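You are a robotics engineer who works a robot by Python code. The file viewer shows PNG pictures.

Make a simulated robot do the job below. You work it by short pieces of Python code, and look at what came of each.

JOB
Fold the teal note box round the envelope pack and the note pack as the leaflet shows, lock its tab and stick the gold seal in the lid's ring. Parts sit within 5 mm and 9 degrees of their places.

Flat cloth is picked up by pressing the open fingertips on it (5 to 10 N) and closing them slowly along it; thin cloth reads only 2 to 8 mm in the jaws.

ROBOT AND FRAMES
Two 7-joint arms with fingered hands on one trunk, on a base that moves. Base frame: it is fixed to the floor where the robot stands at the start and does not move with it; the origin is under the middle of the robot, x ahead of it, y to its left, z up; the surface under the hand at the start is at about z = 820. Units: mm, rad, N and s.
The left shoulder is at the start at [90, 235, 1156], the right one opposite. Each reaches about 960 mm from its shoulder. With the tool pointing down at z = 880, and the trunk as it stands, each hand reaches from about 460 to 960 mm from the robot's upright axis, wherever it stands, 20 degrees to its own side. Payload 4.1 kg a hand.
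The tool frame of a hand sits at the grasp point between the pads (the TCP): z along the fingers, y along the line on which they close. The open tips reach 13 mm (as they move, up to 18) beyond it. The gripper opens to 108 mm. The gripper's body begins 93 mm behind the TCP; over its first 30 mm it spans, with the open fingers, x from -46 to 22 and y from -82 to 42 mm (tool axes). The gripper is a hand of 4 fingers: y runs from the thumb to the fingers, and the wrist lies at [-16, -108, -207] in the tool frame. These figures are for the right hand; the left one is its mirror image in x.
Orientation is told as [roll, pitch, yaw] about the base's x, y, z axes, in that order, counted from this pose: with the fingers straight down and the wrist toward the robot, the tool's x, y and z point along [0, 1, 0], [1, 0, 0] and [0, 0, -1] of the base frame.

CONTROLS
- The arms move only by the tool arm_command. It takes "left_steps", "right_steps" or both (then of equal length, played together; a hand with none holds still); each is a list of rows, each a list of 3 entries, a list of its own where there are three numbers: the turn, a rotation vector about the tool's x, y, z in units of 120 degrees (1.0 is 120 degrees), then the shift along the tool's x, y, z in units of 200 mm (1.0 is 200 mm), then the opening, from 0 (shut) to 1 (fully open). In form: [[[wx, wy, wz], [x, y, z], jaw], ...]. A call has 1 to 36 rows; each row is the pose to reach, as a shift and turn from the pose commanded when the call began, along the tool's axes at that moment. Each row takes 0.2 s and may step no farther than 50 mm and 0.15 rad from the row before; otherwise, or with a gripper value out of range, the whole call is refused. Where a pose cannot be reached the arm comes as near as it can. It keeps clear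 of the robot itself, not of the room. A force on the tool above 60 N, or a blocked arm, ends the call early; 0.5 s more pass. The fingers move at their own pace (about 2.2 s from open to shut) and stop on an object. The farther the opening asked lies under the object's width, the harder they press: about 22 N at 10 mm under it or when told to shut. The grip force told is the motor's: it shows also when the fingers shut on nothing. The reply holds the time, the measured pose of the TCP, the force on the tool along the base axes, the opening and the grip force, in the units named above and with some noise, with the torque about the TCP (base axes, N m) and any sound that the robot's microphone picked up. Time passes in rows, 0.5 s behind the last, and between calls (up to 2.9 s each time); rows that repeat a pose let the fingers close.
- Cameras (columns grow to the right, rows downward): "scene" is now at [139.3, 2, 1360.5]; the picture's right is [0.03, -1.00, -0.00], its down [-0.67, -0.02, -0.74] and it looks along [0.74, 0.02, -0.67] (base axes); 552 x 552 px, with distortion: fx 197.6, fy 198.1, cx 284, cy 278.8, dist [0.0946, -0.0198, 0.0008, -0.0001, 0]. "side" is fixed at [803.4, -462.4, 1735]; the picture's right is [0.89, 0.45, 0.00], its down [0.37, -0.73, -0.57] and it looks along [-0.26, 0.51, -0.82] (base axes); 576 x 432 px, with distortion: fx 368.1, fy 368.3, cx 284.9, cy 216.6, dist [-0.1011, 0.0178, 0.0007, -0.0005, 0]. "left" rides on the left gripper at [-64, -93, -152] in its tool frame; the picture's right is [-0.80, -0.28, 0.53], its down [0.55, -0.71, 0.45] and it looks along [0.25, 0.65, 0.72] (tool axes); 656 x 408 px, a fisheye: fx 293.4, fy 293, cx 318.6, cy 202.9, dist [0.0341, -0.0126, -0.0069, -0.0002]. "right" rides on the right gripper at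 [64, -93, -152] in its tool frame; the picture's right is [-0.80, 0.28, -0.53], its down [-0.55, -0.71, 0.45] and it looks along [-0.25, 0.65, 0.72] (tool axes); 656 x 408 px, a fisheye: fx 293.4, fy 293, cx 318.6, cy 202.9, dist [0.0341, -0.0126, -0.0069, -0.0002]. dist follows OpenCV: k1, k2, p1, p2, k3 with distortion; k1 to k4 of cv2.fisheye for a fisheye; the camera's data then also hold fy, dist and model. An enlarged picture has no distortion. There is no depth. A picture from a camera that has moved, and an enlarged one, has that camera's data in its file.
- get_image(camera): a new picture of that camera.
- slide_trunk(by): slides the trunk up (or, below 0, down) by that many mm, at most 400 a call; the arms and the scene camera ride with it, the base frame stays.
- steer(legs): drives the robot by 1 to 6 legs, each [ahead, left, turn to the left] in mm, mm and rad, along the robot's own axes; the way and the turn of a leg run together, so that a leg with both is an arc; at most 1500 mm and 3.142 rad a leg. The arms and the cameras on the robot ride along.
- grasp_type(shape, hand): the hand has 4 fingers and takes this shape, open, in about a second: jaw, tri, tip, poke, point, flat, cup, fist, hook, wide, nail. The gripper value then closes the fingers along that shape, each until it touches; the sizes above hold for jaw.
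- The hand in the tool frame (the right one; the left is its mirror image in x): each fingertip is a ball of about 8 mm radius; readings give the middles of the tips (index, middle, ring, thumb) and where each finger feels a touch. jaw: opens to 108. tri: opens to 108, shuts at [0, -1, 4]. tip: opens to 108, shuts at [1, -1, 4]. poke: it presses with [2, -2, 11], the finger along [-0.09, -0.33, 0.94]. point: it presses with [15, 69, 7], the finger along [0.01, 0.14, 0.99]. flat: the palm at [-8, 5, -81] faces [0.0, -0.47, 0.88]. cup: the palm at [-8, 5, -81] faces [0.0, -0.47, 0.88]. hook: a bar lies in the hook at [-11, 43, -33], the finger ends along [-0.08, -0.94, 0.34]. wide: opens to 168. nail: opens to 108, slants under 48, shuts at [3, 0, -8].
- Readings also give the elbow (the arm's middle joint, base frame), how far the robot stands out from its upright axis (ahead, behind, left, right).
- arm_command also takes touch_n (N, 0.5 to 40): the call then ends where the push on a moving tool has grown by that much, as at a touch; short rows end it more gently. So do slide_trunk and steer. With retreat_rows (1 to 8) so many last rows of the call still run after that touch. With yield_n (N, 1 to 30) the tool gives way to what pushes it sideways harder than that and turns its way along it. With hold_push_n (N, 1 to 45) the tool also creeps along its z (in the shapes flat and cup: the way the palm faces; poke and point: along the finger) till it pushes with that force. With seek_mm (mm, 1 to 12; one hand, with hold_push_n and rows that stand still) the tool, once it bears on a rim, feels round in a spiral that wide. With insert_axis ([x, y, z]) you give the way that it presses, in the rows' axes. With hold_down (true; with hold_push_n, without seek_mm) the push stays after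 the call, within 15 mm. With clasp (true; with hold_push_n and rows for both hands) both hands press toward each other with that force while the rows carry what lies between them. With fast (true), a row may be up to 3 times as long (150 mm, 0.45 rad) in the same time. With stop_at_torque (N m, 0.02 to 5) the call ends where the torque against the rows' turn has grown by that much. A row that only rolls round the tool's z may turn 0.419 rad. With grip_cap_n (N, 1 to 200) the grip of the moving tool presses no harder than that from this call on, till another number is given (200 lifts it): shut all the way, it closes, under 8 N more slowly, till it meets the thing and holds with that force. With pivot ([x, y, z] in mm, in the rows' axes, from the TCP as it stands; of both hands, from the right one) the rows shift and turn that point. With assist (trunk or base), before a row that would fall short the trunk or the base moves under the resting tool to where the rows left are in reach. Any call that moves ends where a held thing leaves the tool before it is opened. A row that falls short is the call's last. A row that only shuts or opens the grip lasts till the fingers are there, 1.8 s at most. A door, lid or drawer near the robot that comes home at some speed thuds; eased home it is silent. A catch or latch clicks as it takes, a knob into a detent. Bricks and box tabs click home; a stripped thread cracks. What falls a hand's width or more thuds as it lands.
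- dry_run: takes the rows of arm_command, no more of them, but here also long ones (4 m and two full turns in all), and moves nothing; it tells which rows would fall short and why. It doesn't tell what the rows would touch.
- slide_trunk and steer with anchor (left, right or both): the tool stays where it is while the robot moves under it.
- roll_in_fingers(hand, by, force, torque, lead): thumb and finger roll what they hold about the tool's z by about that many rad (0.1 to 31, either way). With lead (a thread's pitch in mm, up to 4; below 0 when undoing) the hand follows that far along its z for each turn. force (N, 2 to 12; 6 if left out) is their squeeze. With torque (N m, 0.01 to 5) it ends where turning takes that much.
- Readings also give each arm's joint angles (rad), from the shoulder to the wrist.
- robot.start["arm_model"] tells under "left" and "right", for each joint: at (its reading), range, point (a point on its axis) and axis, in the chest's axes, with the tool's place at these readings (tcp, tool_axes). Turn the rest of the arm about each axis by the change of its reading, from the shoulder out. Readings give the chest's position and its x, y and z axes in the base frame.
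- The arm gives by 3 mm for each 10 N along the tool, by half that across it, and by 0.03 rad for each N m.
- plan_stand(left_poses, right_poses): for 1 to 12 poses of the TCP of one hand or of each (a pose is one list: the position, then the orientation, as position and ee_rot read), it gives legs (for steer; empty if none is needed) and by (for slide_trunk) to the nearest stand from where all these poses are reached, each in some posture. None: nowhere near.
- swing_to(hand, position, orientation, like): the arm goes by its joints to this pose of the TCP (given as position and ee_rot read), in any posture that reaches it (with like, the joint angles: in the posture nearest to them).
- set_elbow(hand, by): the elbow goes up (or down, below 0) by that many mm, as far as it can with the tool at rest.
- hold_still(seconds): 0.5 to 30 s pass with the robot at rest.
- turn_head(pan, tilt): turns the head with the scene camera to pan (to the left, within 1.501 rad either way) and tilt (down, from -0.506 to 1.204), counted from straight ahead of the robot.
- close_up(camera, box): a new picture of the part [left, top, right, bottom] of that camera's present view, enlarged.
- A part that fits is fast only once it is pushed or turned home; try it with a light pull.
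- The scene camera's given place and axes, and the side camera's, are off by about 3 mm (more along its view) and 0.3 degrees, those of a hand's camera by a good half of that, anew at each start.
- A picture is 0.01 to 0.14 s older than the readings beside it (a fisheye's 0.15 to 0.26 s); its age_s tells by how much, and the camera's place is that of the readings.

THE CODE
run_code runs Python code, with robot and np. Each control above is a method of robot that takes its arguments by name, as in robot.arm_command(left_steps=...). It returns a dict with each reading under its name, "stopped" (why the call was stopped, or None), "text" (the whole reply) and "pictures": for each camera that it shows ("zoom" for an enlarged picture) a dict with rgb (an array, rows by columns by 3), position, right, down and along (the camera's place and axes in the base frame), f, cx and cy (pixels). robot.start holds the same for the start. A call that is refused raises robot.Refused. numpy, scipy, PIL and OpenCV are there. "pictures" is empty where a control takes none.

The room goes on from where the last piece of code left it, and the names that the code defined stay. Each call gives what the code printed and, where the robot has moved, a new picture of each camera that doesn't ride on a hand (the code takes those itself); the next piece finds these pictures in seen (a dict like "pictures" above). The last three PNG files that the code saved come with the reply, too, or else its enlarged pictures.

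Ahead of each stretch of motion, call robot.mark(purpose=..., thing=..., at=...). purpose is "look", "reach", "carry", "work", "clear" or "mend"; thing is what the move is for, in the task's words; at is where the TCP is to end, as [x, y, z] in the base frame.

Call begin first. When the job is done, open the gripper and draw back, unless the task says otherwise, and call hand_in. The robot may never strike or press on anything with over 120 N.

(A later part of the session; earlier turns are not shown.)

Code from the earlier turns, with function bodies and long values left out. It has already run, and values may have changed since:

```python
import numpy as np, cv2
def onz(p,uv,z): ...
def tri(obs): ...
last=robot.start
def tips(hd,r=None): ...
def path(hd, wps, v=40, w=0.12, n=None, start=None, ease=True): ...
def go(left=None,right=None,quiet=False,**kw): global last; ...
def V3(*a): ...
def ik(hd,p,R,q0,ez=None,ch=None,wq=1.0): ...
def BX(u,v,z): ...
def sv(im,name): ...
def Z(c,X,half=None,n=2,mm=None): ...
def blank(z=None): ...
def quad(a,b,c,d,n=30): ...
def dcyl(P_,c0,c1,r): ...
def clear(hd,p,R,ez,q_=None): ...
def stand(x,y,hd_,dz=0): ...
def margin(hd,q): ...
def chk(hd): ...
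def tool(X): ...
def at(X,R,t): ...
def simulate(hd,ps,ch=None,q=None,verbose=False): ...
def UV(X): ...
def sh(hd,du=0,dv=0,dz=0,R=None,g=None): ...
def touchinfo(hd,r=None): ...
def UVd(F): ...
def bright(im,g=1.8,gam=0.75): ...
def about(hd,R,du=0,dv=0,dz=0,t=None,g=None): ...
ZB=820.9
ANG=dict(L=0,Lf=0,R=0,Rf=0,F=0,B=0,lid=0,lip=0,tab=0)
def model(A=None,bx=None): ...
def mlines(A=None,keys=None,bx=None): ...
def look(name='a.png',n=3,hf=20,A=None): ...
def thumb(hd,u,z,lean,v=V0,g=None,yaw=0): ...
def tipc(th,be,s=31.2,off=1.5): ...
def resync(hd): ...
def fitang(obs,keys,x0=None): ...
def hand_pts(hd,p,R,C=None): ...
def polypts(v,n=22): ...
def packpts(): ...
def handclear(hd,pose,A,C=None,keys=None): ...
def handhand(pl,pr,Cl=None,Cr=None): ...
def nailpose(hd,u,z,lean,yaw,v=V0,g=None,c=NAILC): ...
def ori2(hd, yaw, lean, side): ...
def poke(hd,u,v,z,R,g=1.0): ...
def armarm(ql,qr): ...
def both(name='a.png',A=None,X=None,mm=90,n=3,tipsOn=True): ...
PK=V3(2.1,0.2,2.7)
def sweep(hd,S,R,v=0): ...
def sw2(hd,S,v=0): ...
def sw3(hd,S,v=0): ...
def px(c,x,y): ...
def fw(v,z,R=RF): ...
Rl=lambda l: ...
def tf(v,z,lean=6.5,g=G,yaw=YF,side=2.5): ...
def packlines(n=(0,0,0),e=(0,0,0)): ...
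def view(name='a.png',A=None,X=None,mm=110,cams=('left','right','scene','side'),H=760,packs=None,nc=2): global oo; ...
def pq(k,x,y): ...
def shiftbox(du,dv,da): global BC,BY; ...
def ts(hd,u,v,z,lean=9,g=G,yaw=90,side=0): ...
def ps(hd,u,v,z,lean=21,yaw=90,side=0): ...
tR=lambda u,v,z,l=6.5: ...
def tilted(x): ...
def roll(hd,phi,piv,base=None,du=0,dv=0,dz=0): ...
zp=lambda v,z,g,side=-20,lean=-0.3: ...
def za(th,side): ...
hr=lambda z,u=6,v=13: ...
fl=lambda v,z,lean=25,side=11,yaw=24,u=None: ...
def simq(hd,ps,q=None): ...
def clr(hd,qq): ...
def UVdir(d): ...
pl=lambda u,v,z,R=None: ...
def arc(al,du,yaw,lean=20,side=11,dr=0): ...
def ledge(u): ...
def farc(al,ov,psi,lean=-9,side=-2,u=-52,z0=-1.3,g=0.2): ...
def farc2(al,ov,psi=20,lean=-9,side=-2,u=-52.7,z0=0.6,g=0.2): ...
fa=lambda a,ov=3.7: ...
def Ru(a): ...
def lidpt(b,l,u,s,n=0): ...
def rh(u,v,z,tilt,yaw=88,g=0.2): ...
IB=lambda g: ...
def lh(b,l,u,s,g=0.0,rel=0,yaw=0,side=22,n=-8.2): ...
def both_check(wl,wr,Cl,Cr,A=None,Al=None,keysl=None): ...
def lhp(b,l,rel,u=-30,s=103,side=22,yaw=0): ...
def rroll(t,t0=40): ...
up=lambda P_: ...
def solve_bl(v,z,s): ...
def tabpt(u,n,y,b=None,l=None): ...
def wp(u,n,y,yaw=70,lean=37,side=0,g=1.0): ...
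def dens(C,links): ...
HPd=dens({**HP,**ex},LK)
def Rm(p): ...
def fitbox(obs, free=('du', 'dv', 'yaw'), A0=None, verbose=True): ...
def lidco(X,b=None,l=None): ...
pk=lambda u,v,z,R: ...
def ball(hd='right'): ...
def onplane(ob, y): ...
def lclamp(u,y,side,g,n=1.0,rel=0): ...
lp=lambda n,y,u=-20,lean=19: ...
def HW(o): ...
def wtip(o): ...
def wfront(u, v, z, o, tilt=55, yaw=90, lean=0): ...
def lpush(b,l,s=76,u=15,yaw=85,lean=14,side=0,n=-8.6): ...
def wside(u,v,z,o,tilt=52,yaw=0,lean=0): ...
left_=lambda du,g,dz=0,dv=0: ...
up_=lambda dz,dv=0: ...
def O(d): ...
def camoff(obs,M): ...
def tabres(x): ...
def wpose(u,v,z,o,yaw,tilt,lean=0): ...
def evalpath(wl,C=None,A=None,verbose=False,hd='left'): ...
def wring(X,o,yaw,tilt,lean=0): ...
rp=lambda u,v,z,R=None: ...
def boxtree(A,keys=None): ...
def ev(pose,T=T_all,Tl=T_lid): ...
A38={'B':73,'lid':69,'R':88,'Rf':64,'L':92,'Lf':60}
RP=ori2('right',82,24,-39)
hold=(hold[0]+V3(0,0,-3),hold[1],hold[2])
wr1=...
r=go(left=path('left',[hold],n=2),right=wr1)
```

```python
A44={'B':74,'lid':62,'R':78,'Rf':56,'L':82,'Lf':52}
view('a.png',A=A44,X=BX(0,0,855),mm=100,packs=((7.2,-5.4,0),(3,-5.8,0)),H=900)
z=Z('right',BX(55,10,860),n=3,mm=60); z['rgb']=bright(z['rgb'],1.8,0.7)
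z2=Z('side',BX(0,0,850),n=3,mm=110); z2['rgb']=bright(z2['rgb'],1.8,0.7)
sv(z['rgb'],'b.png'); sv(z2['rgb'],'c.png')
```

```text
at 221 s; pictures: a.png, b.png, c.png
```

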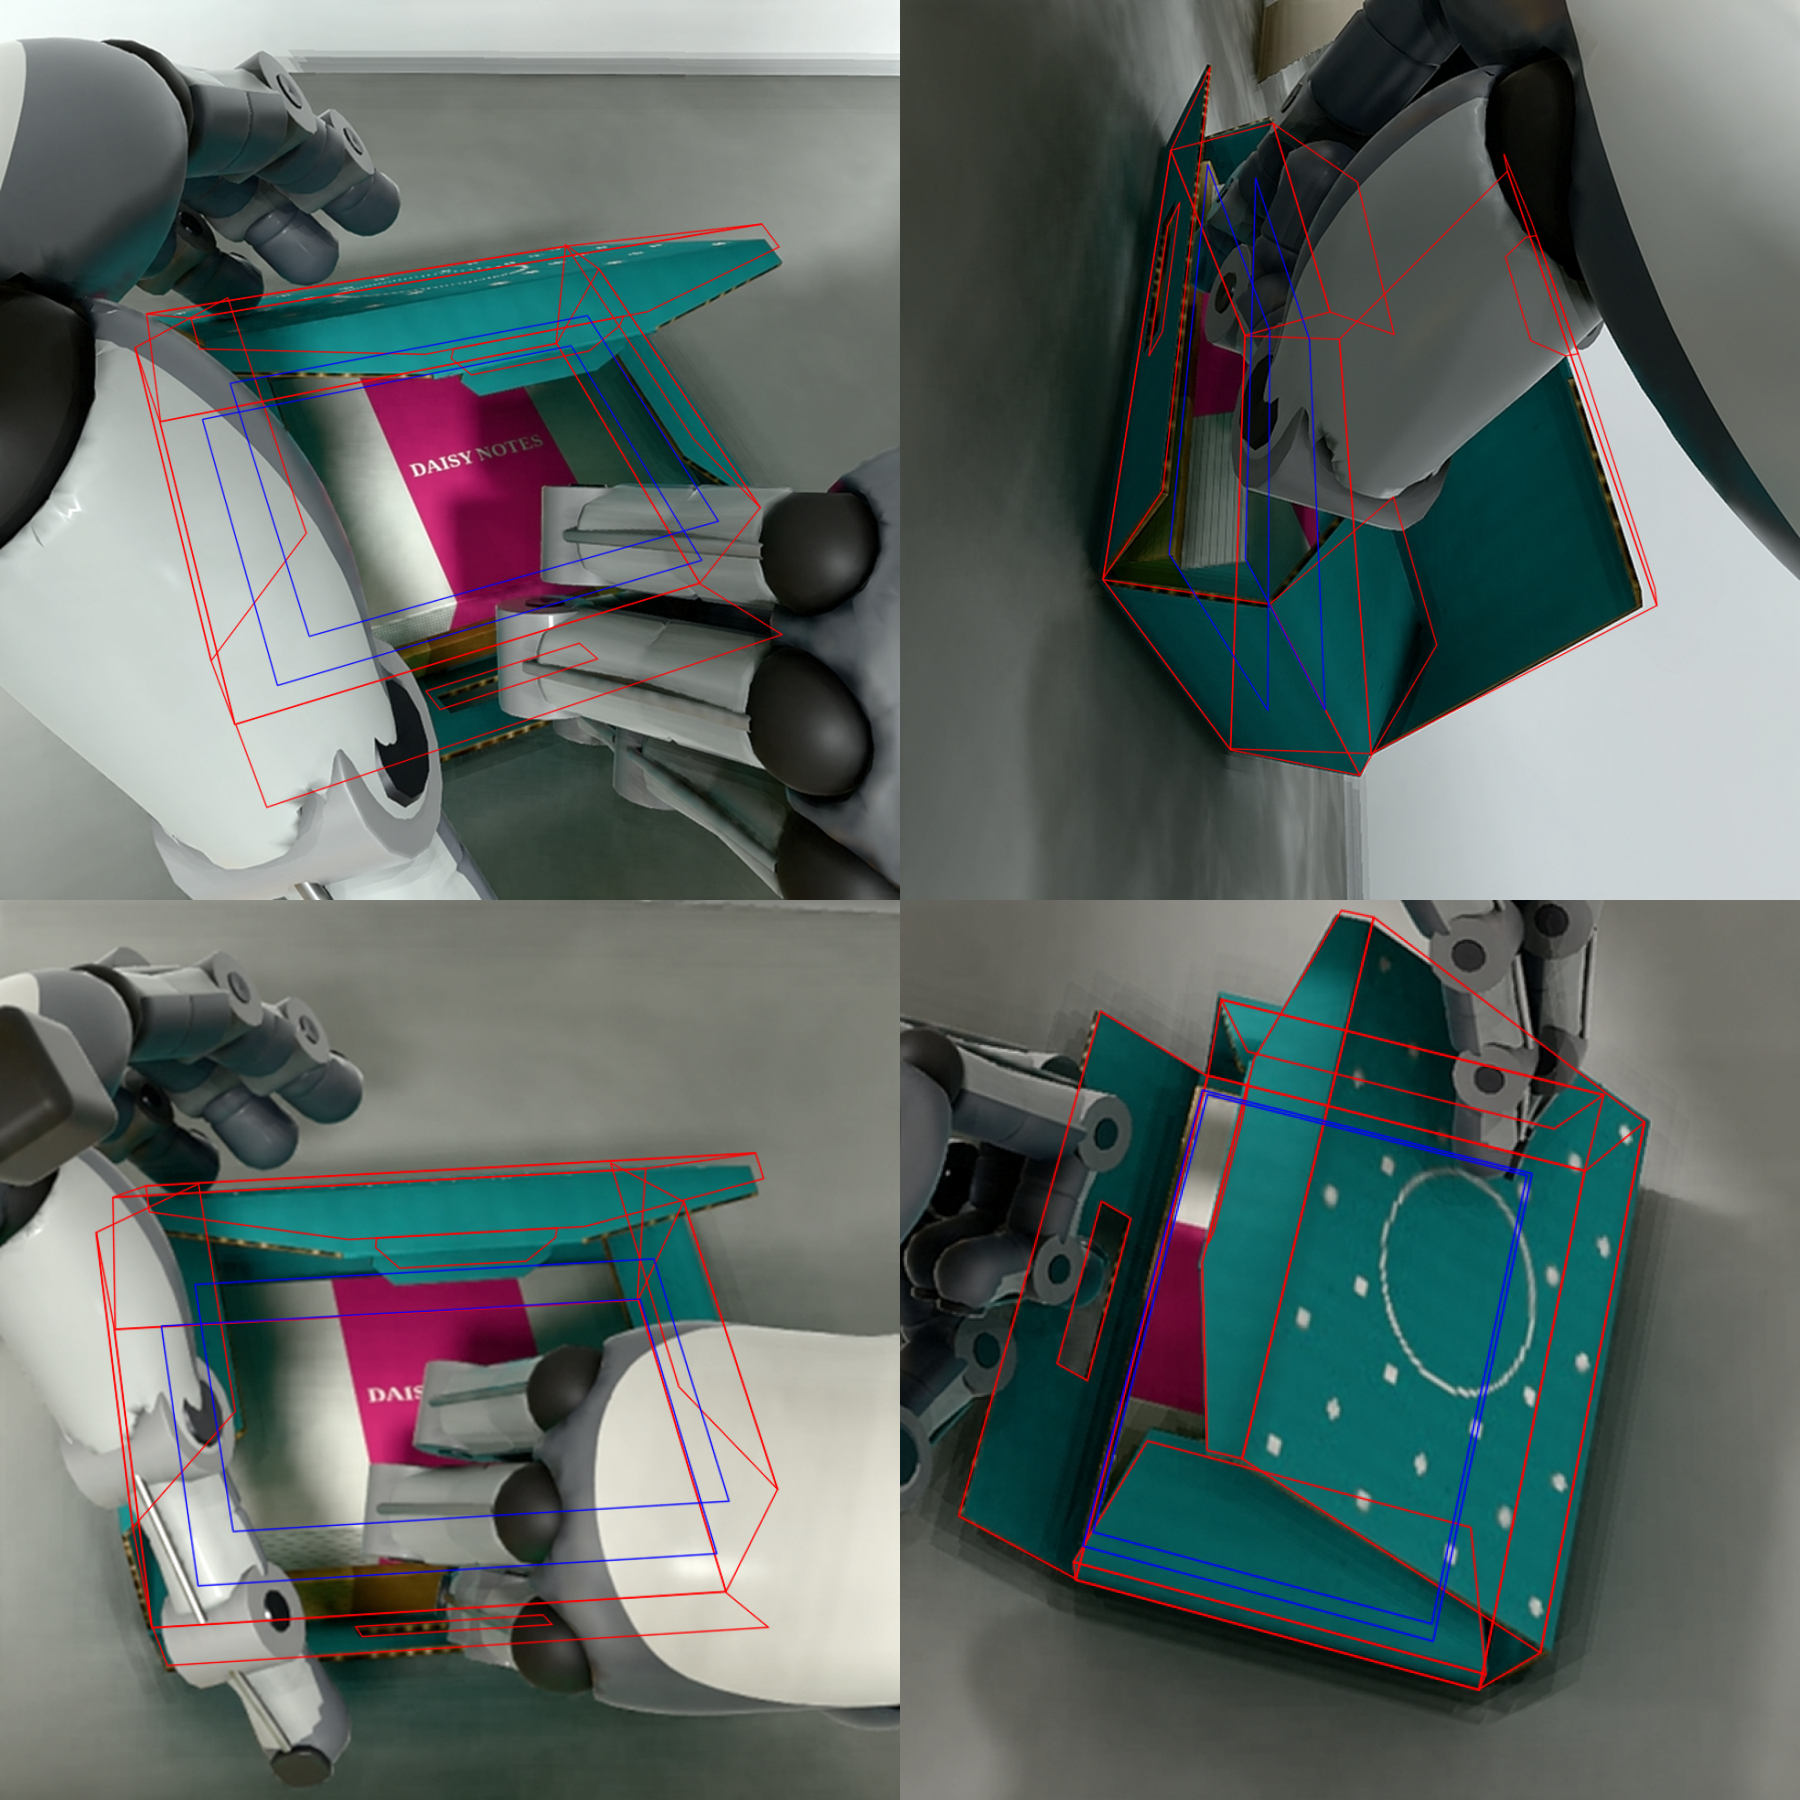

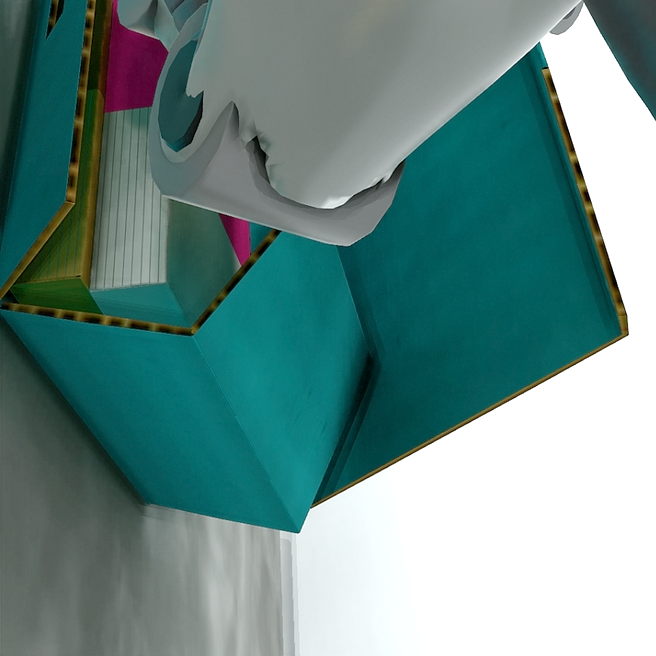

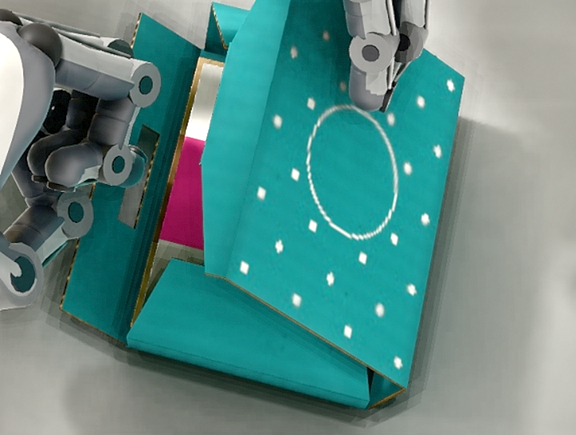

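```python
ANG.update(B=74,lid=64,R=79,Rf=59,L=81,Lf=56); B0,L0=74,64
wr2=path('right',[rp(5.4,-52,15.5,RP),rp(5.4,-43.6,14.5,RP)],v=4)
robot.mark(purpose='mend',thing='envelope pack and note pack',at=wr2[-1][0].round().tolist())
r=go(right=wr2)
print(UV(ball())-[0,0,ZB])
view('a.png',X=BX(0,-10,845),mm=95,packs=((7.2,0,0),(3,-0.5,0)),H=900)
```

```text
t 222.6 stopped: None
right p [682.5, -129.5, 839.0] rpy [-41.5 -18.2 108.9] F [-0.6, 0.3, 1.3] open 0.1 grip 0.1 elb [449.1, -610.8, 1033.0]
   tips [[2.5, -0.9, 2.9], [-9.7, -4.5, -51.5], [-26.9, -8.2, -60.0], [5.8, -3.7, -44.4]] err [-2.1  0.9  0.4] 0.3 q [0.836, 1.075, -1.267, 2.14, 0.819, -0.182, -0.449]
  > left_touch: [-, -, [30.3, 74.7, -7.5], -]
  > right_touch: [[-2.1, 2.5, 10.1], -, -, -]
  > right joints allow a turn about the tool's z of: [1.571, -1.222]
[[  4.1 -45.5  14.9]]
at 223 s; pictures: scene, side, a.png
```

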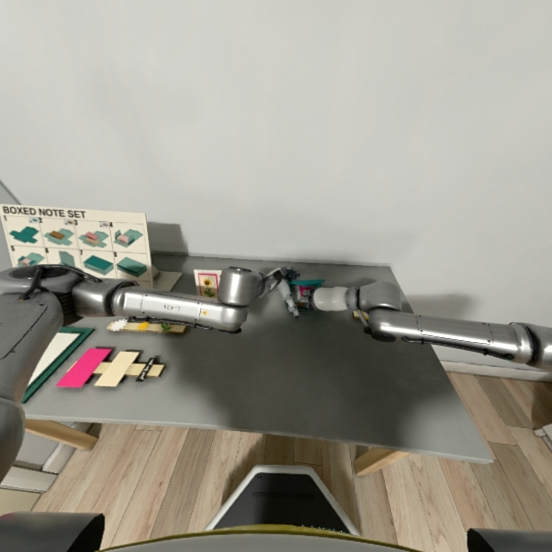

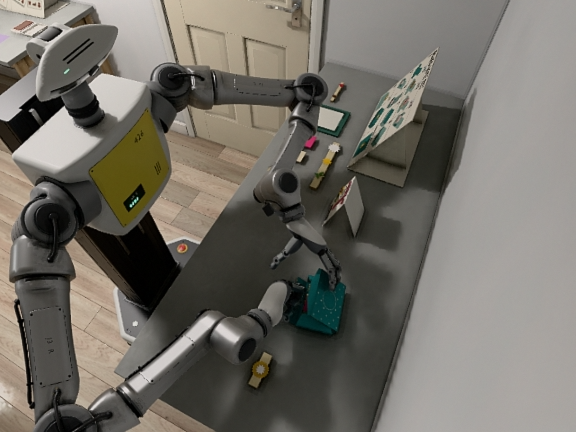

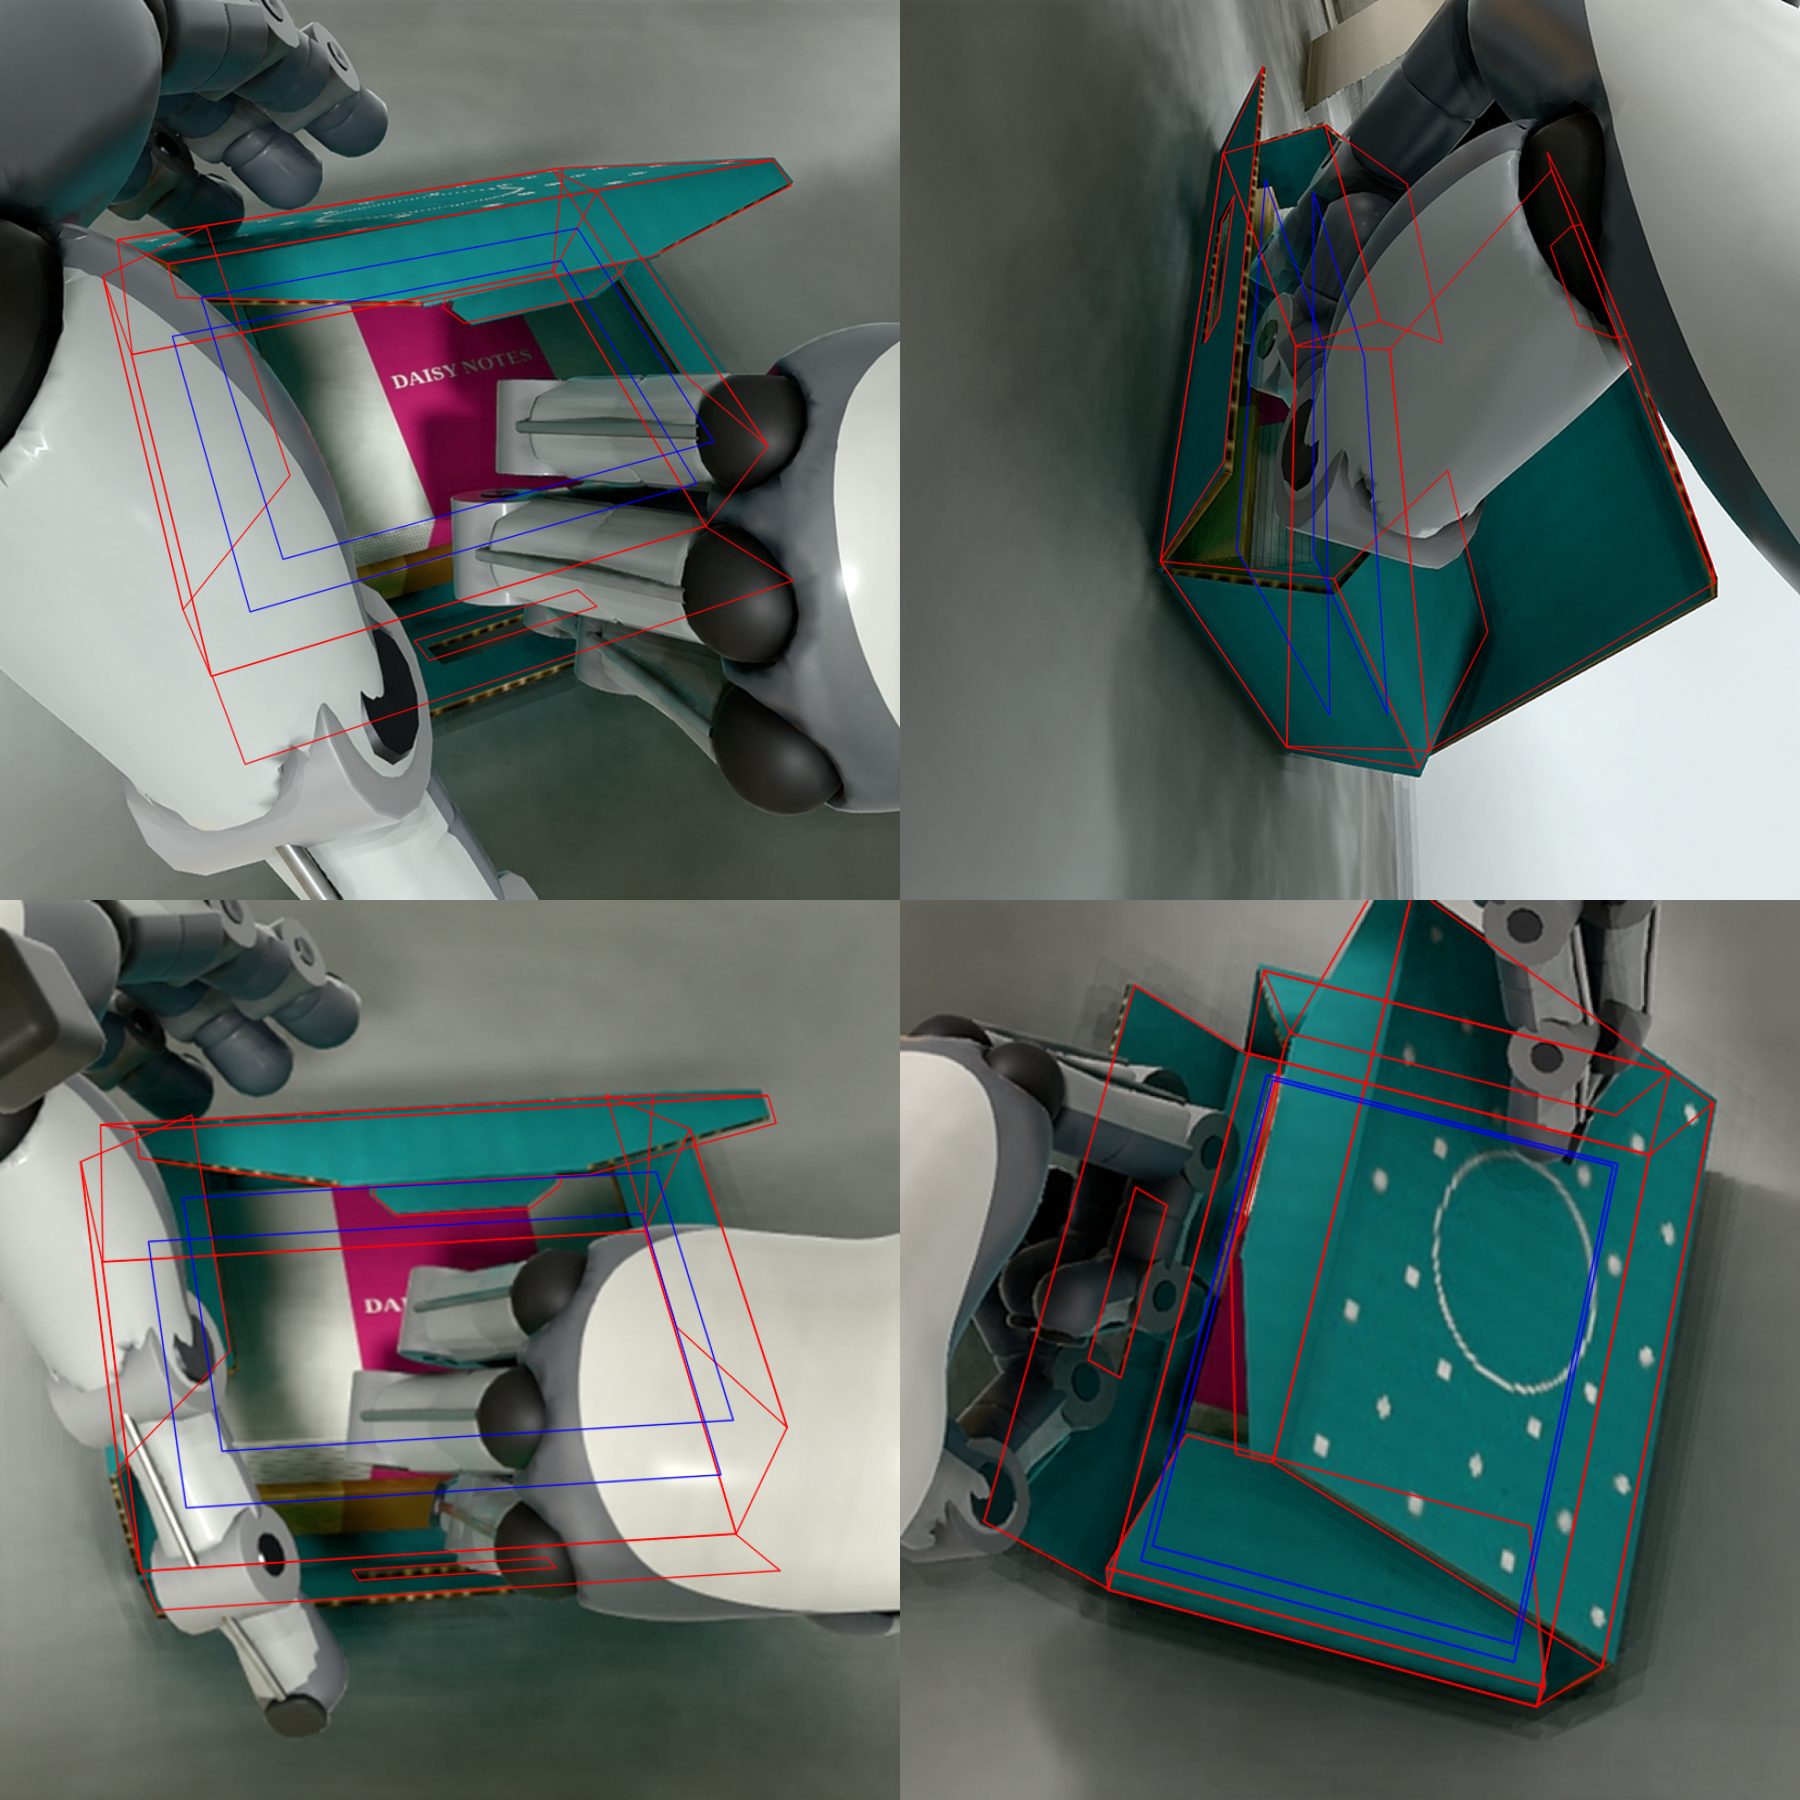

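```python
T_lid=boxtree({},('lid','lip','tab')); T_all=boxtree({})
RP2=ori2('right',82,22,-34)
rq=lambda u,v,z,R=None: rp(u+1.3,v+2,z-0.4,R)
wr3=path('right',[rq(6,-54,24,RP),rq(22,-62,46,RP),rq(58,-52,57,RP2),rq(71,-36,50,RP2)],v=16)
wr4=path('right',[rq(67,-35,44.5,RP2),rq(57,-35,42.6,RP2),rq(48,-35,39.5,RP2)],v=4,start=list(wr3[-1]))
qq=np.array(last['right_joint angles']); ql=np.array(last['left_joint angles'])
for P in wr3+wr4[::2]+[wr4[-1]]:
    qq,e,J=ik('right',P[0],P[1],qq); b=P[0]+P[1]@PK
    print(UV(b)[0]-[0,0,ZB],np.round(ev(P,T_all,T_lid)).astype(int),round(T_all.query(b)[0]-7.5,1),clr('right',qq),round(margin('right',qq),2))
```

```text
[  5.7 -47.5  18.1] [ 8 12 33 20 61] 5.7 (288, 42, 264) 0.38
[  9.8 -54.3  29. ] [15 18 37 31 70] 10.0 (294, 52, 270) 0.35
[ 19.2 -58.9  42.3] [26 23 47 44 71] 18.1 (305, 66, 273) 0.32
[ 31.7 -60.1  49.7] [30 27 59 52 69] 21.5 (317, 77, 270) 0.31
[ 47.9 -55.8  54.9] [26 27 77 58 66] 12.9 (329, 88, 260) 0.32
[ 61.1 -48.6  56.5] [23 23 84 59 62] 9.7 (339, 94, 248) 0.35
[ 69.7 -38.4  52.1] [18 15 81 55 57] 8.7 (344, 90, 236) 0.4
[ 72.3 -34.   49.6] [14 11 80 52 55] 8.4 (345, 87, 232) 0.42
[ 71.8 -33.8  48.5] [13 10 79 51 55] 7.3 (345, 86, 232) 0.42
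[ 67.6 -32.9  43.8] [ 8  5 76 47 53] 1.1 (340, 82, 231) 0.43
[ 60.2 -33.   42.6] [ 4  3 71 45 55] -4.8 (333, 80, 233) 0.42
[ 53.1 -33.   40.6] [-1  1 65 43 57] -3.6 (326, 78, 234) 0.42
[ 49.3 -33.   39.1] [ 0 -1 62 42 58] -0.0 (322, 77, 235) 0.42
[ 49.3 -33.   39.1] [ 0 -1 62 42 58] -0.0 (322, 77, 235) 0.42
at 223 s; pictures: none, as the robot has not moved
```

```python
for o in [(82,24,-39),(82,26,-43),(82,30,-43),(82,34,-42),(86,30,-46)]:
    R=ori2('right',*o); P=rq(47,-35,39,R); q,e,J=ik('right',P[0],P[1],qq)
    print(o,np.round(ev(P,T_all,T_lid)).astype(int),np.round(ev(rq(67,-35,44.5,R),T_all,T_lid)).astype(int),clr('right',q),round(margin('right',q),2),handclear('right',P,{},HPd,('lid','lip','tab')))
```

```text
(82, 24, -39) [ 2  3 66 41 50] [ 9 10 80 46 47] (326, 62, 241) 0.41 rPIP 3.0 | pack idx 5.0 | low 32.6
(82, 26, -43) [ 2  7 70 40 41] [ 9 14 84 46 43] (330, 50, 245) 0.42 rPIP 7.1 | pack idx 5.0 | low 32.6
(82, 30, -43) [ 2  9 73 38 31] [10 15 87 43 37] (337, 42, 239) 0.47 rPIP 8.6 | pack idx 5.0 | low 32.6
(82, 34, -42) [ 1  9 76 31 21] [10 16 90 37 29] (343, 36, 227) 0.53 rPIP 9.0 | pack idx 5.0 | low 31.1
(86, 30, -46) [ 2 12 76 32 20] [10 18 90 38 29] (339, 37, 230) 0.52 rPIP 11.7 | pack idx 5.0 | low 32.1
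at 223 s; pictures: none, as the robot has not moved
```

```python
RP2=ori2('right',82,27,-43)
wr3=path('right',[rq(6,-54,24,RP),rq(22,-62,46,RP),rq(58,-52,57,RP2),rq(70,-36,48.5,RP2)],v=16)
robot.mark(purpose='mend',thing='note pack (by the right side wall)',at=wr3[-1][0].round().tolist())
r=go(right=wr3)
print(UV(ball())-[0,0,ZB])
view('a.png',X=BX(15,-10,845),mm=95,packs=((7.2,0,0),(3,-0.5,0)),H=900)
```

```text
t 224.7 stopped: None
right p [704.6, -193.1, 873.7] rpy [-46.5 -19.3 112.3] F [0.1, 0.7, 0.2] open 0.1 grip 0.0 elb [447.0, -634.2, 1137.3]
   tips [[2.5, -0.9, 2.9], [-9.7, -4.5, -51.5], [-26.9, -8.2, -60.0], [5.8, -3.7, -44.4]] err [-2.2  0.2  1.6] 0.34 q [1.131, 1.274, -1.635, 2.107, 0.904, 0.194, -0.489]
  > left_touch: [-, -, [30.0, 74.8, -7.0], -]
  > right joints allow a turn about the tool's z of: [0.175, -4.014]
[[ 70.7 -36.1  49.7]]
at 225 s; pictures: scene, side, a.png
```

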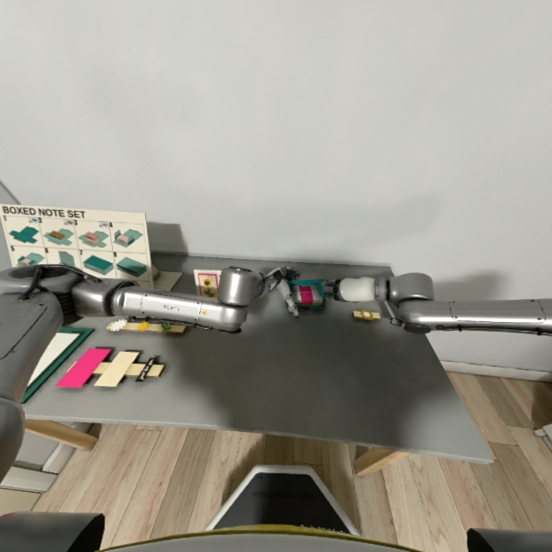

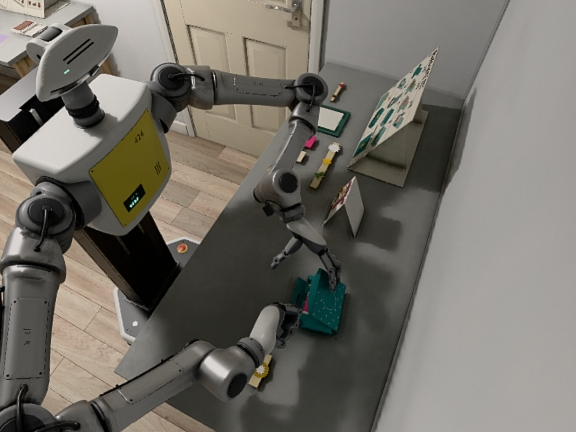

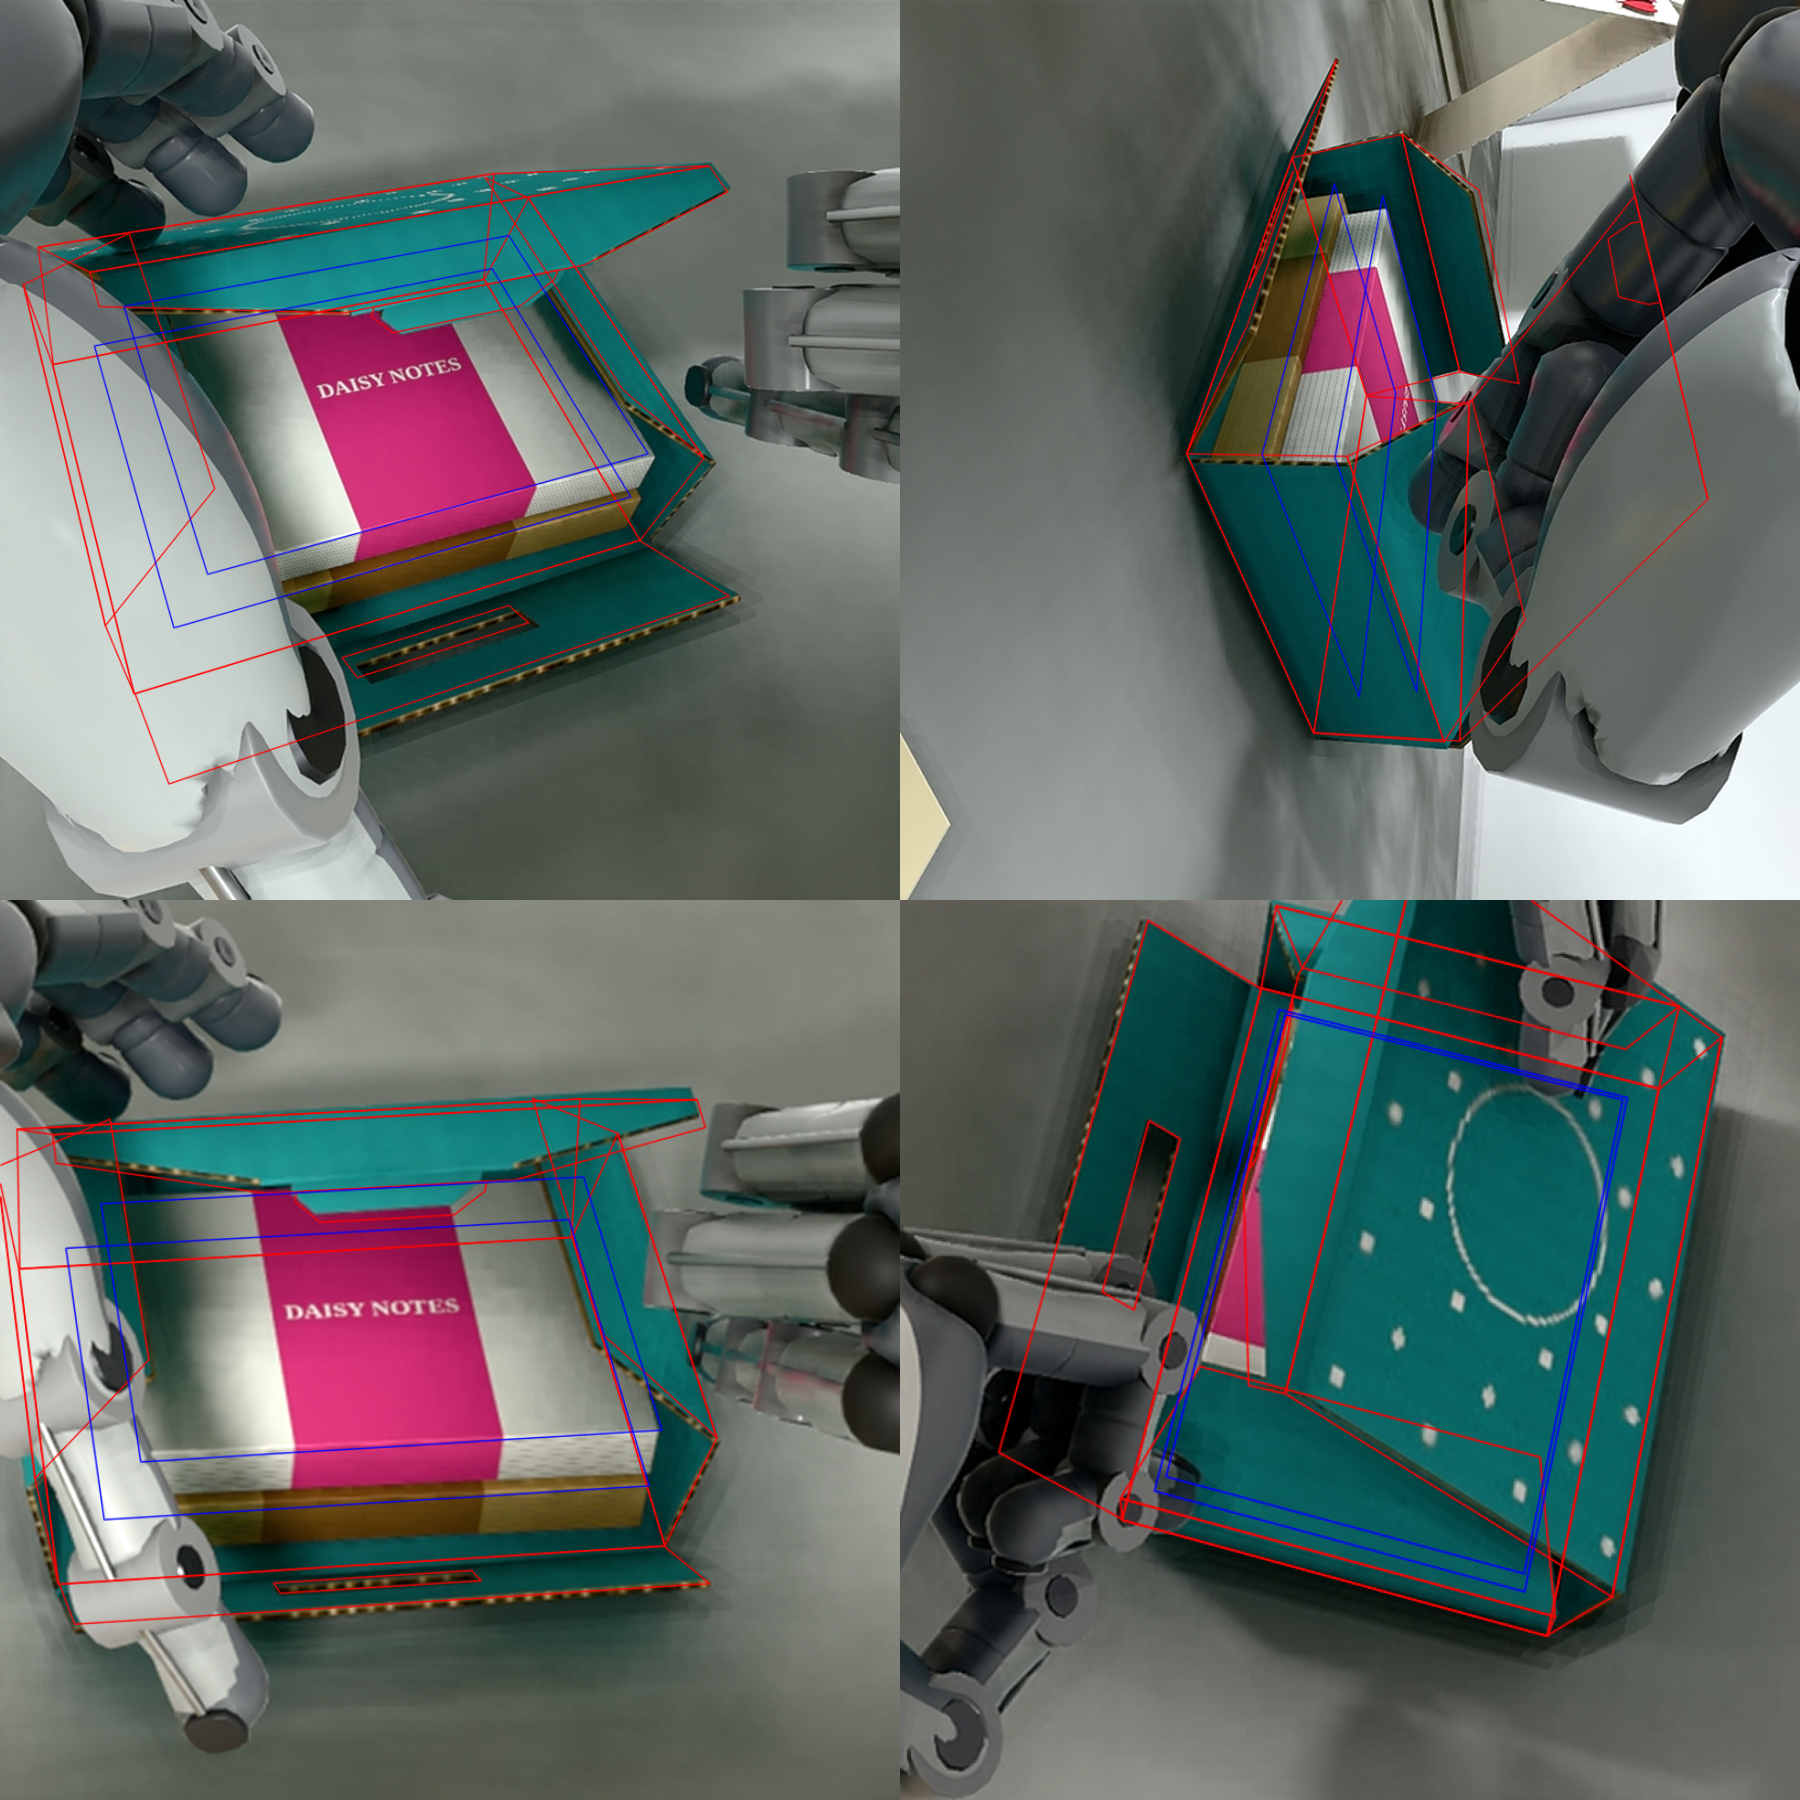

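```python
rq2=lambda u,v,z: rq(u-0.7,v,z-1.2,RP2)
wr4=path('right',[rq2(66.5,-35,44.3),rq2(57,-35,42.4),rq2(48,-35,39.4)],v=3.5)
robot.mark(purpose='mend',thing='note pack (by the right side wall)',at=wr4[-1][0].round().tolist())
r=go(right=wr4)
print(UV(ball())-[0,0,ZB],UVd(r['right_ft_force']))
view('a.png',A={'R':106,'Rf':71},X=BX(15,-10,845),mm=95,packs=((1.2,0,0),(2,-0.5,0)),H=900)
```

```text
t 227.2 stopped: None
right p [700.8, -171.2, 862.3] rpy [-46.4 -19.2 112.2] F [-0.2, -0.1, 0.7] open 0.1 grip 0.0 elb [449.2, -629.5, 1103.5]
   tips [[2.6, 3.3, 4.1], [-9.7, -4.5, -51.5], [-26.9, -8.2, -60.0], [5.8, -3.7, -44.4]] err [-2.5 -0.4  0.5] 0.38 q [1.028, 1.216, -1.504, 2.112, 0.918, 0.096, -0.529]
  > left_touch: [-, -, [29.7, 74.9, -7.1], -]
  > right_touch: [[6.4, 1.6, 9.0], -, -, -]
  > right joints allow a turn about the tool's z of: [1.571, -4.014]
[[ 48.5 -35.5  38.3]] [ 0.06 -0.22  0.7 ]
at 228 s; pictures: scene, side, a.png
```

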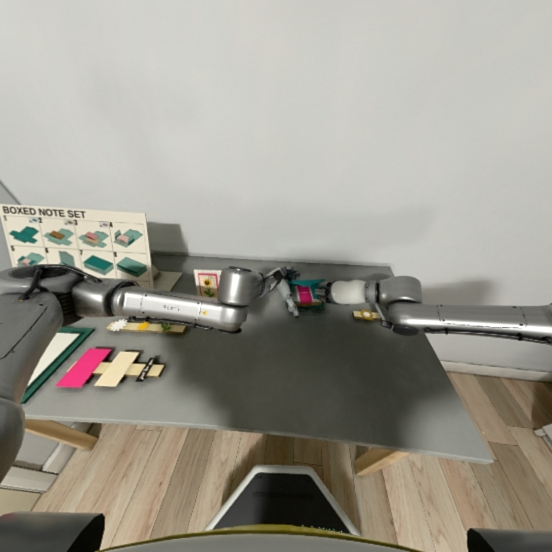

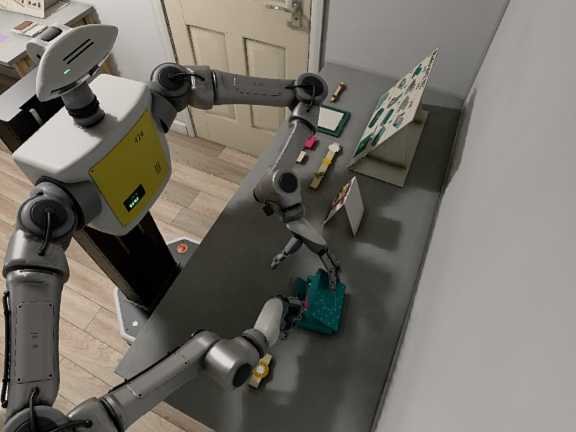

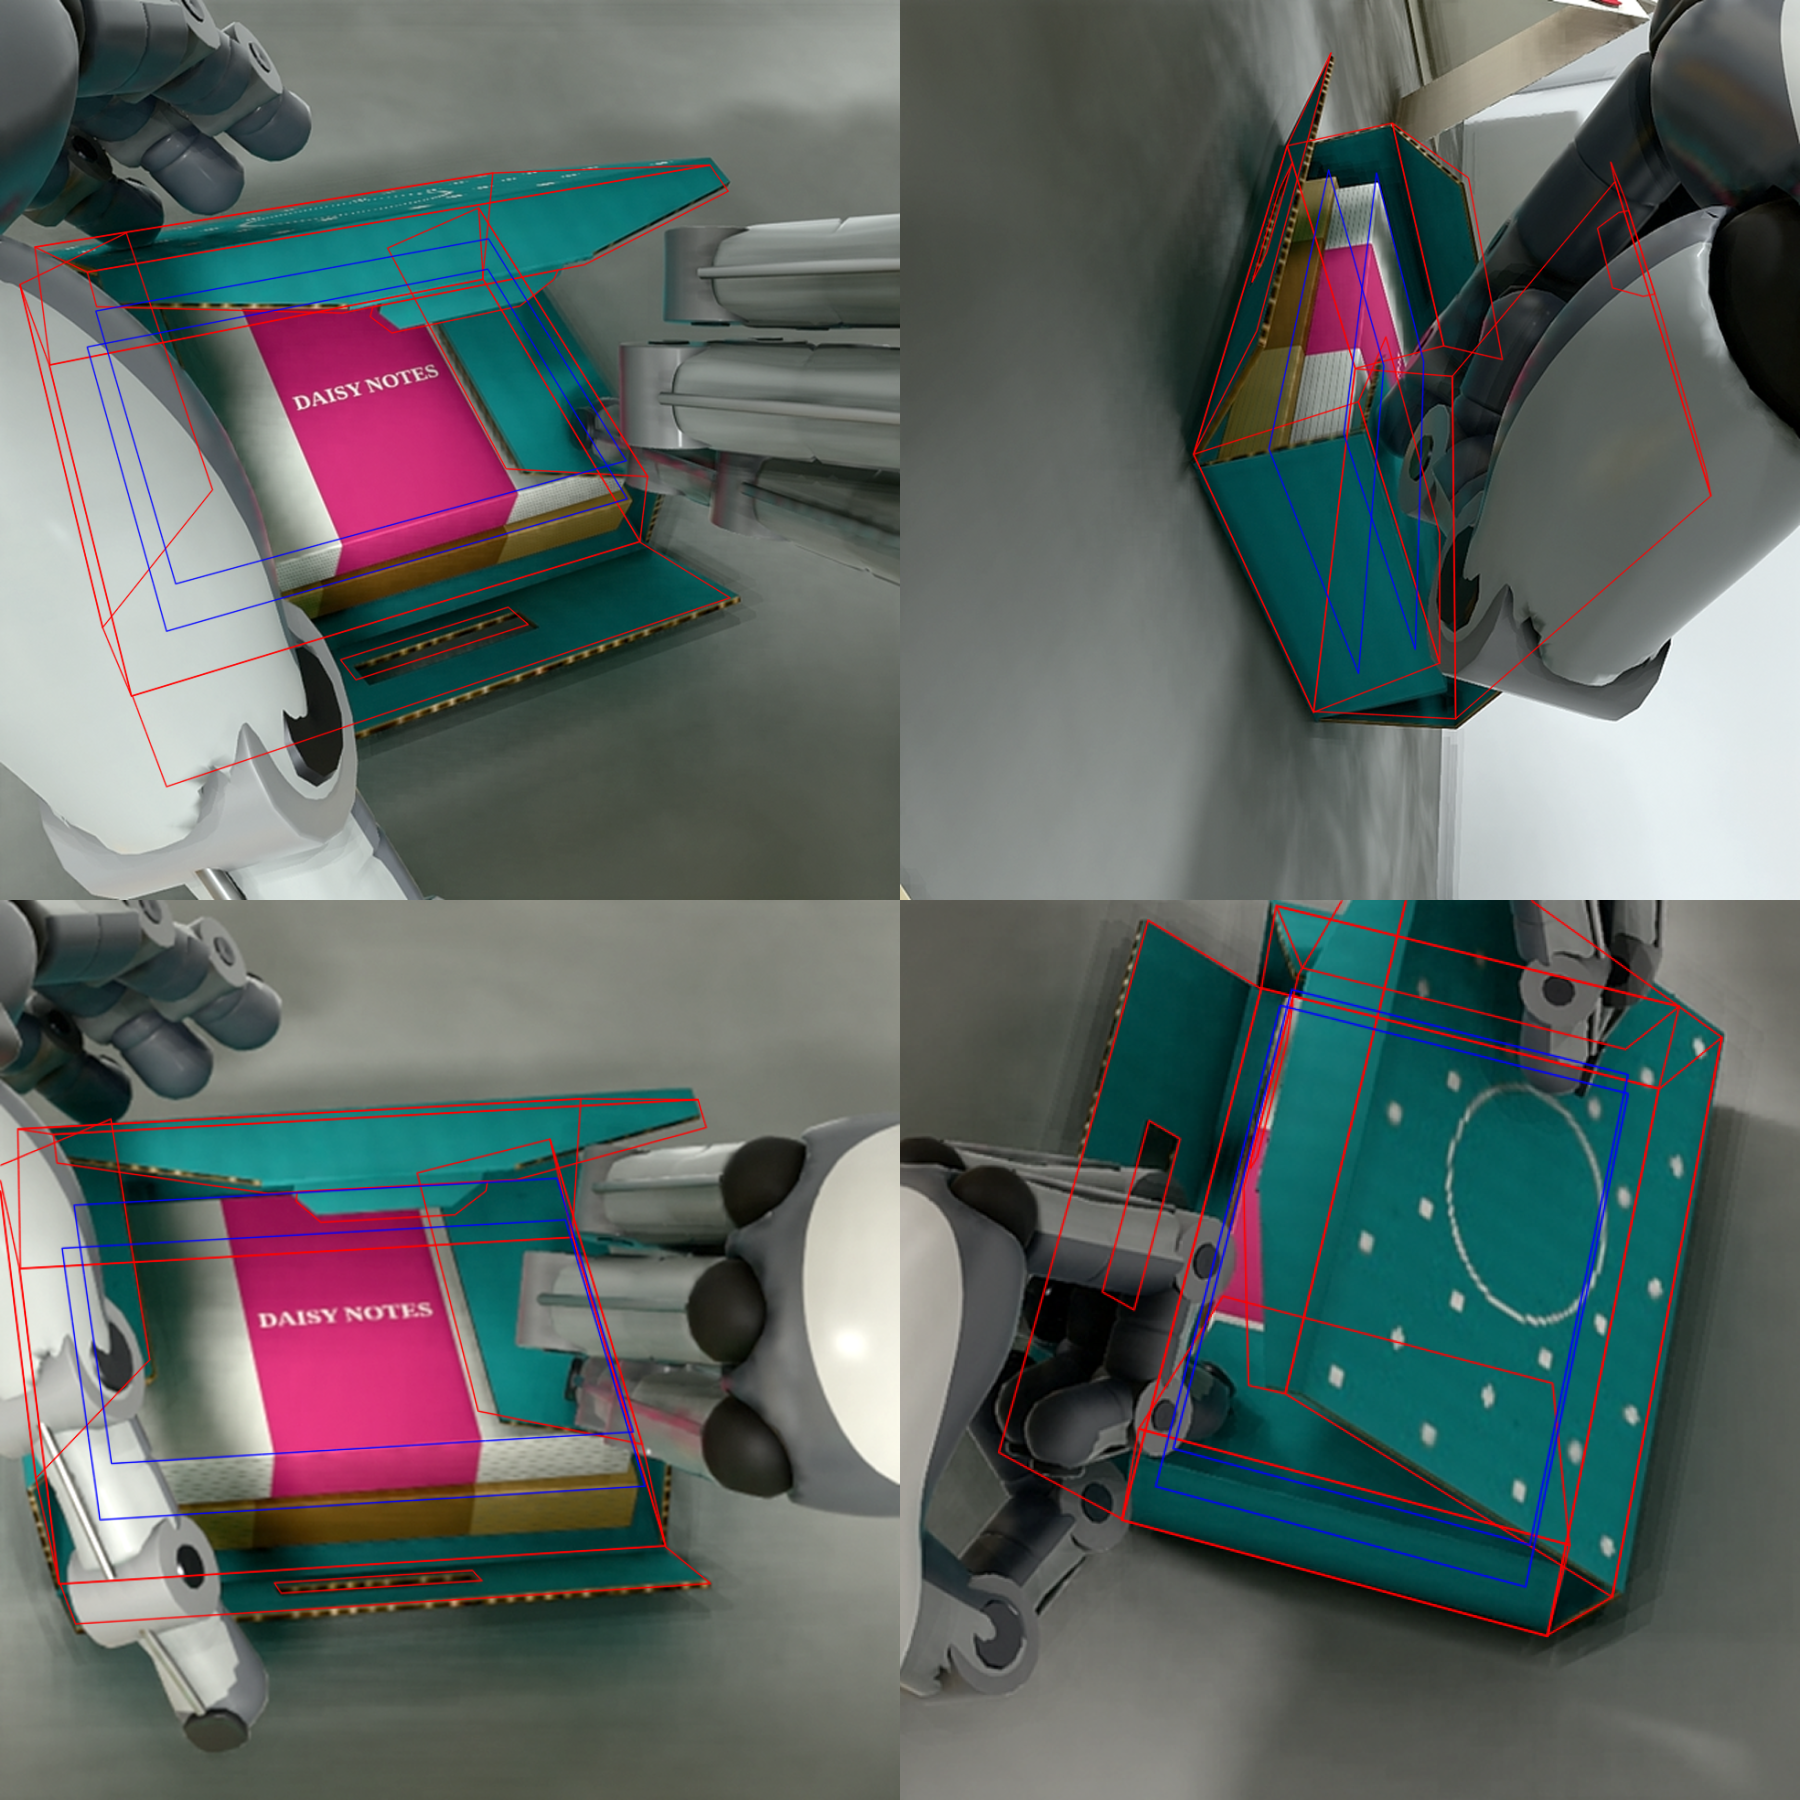

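```python
for nm,zz,L in (('note',847.3,[('a',341,544),('a',517,494),('c',273,1456),('c',482,1440),('b',1371,244),('b',1378,184)]),('env',833.2,[('a',322,586),('a',499,535),('c',252,1508),('c',472,1492),('b',1327,238),('b',1303,347),('b',1337,178)])):
    print(nm,[ (t,UV(onz(*pq(t,x,y),zz))[0][:2].tolist()) for t,x,y in L])
print(UV(tri([pq('a',341,544),pq('c',273,1456),pq('b',1371,244)])[0] if isinstance(tri([pq('a',341,544),pq('c',273,1456),pq('b',1371,244)]),tuple) else tri([pq('a',341,544),pq('c',273,1456),pq('b',1371,244)])))
print([(t,UV(onz(*pq(t,x,y),ZB))[0][:2].tolist()) for t,x,y in [('a',643,543),('c',666,1546),('b',1198,462)]])
```

```text
note [('a', [-16.8, -38.3]), ('a', [24.9, -37.9]), ('c', [-19.1, -37.7]), ('c', [23.2, -36.8]), ('b', [-18.5, -33.8]), ('b', [-50.0, -33.9])]
env [('a', [-19.7, -39.3]), ('a', [23.2, -39.3]), ('c', [-22.7, -38.7]), ('c', [22.4, -38.1]), ('b', [-30.1, -30.4]), ('b', [18.9, -32.2]), ('b', [-61.8, -31.6])]
[[-17.3 -36.6 846.8]]
[('a', [62.8, -45.7]), ('c', [62.4, -45.1]), ('b', [61.8, -42.3])]
at 228 s; pictures: none, as the robot has not moved
```

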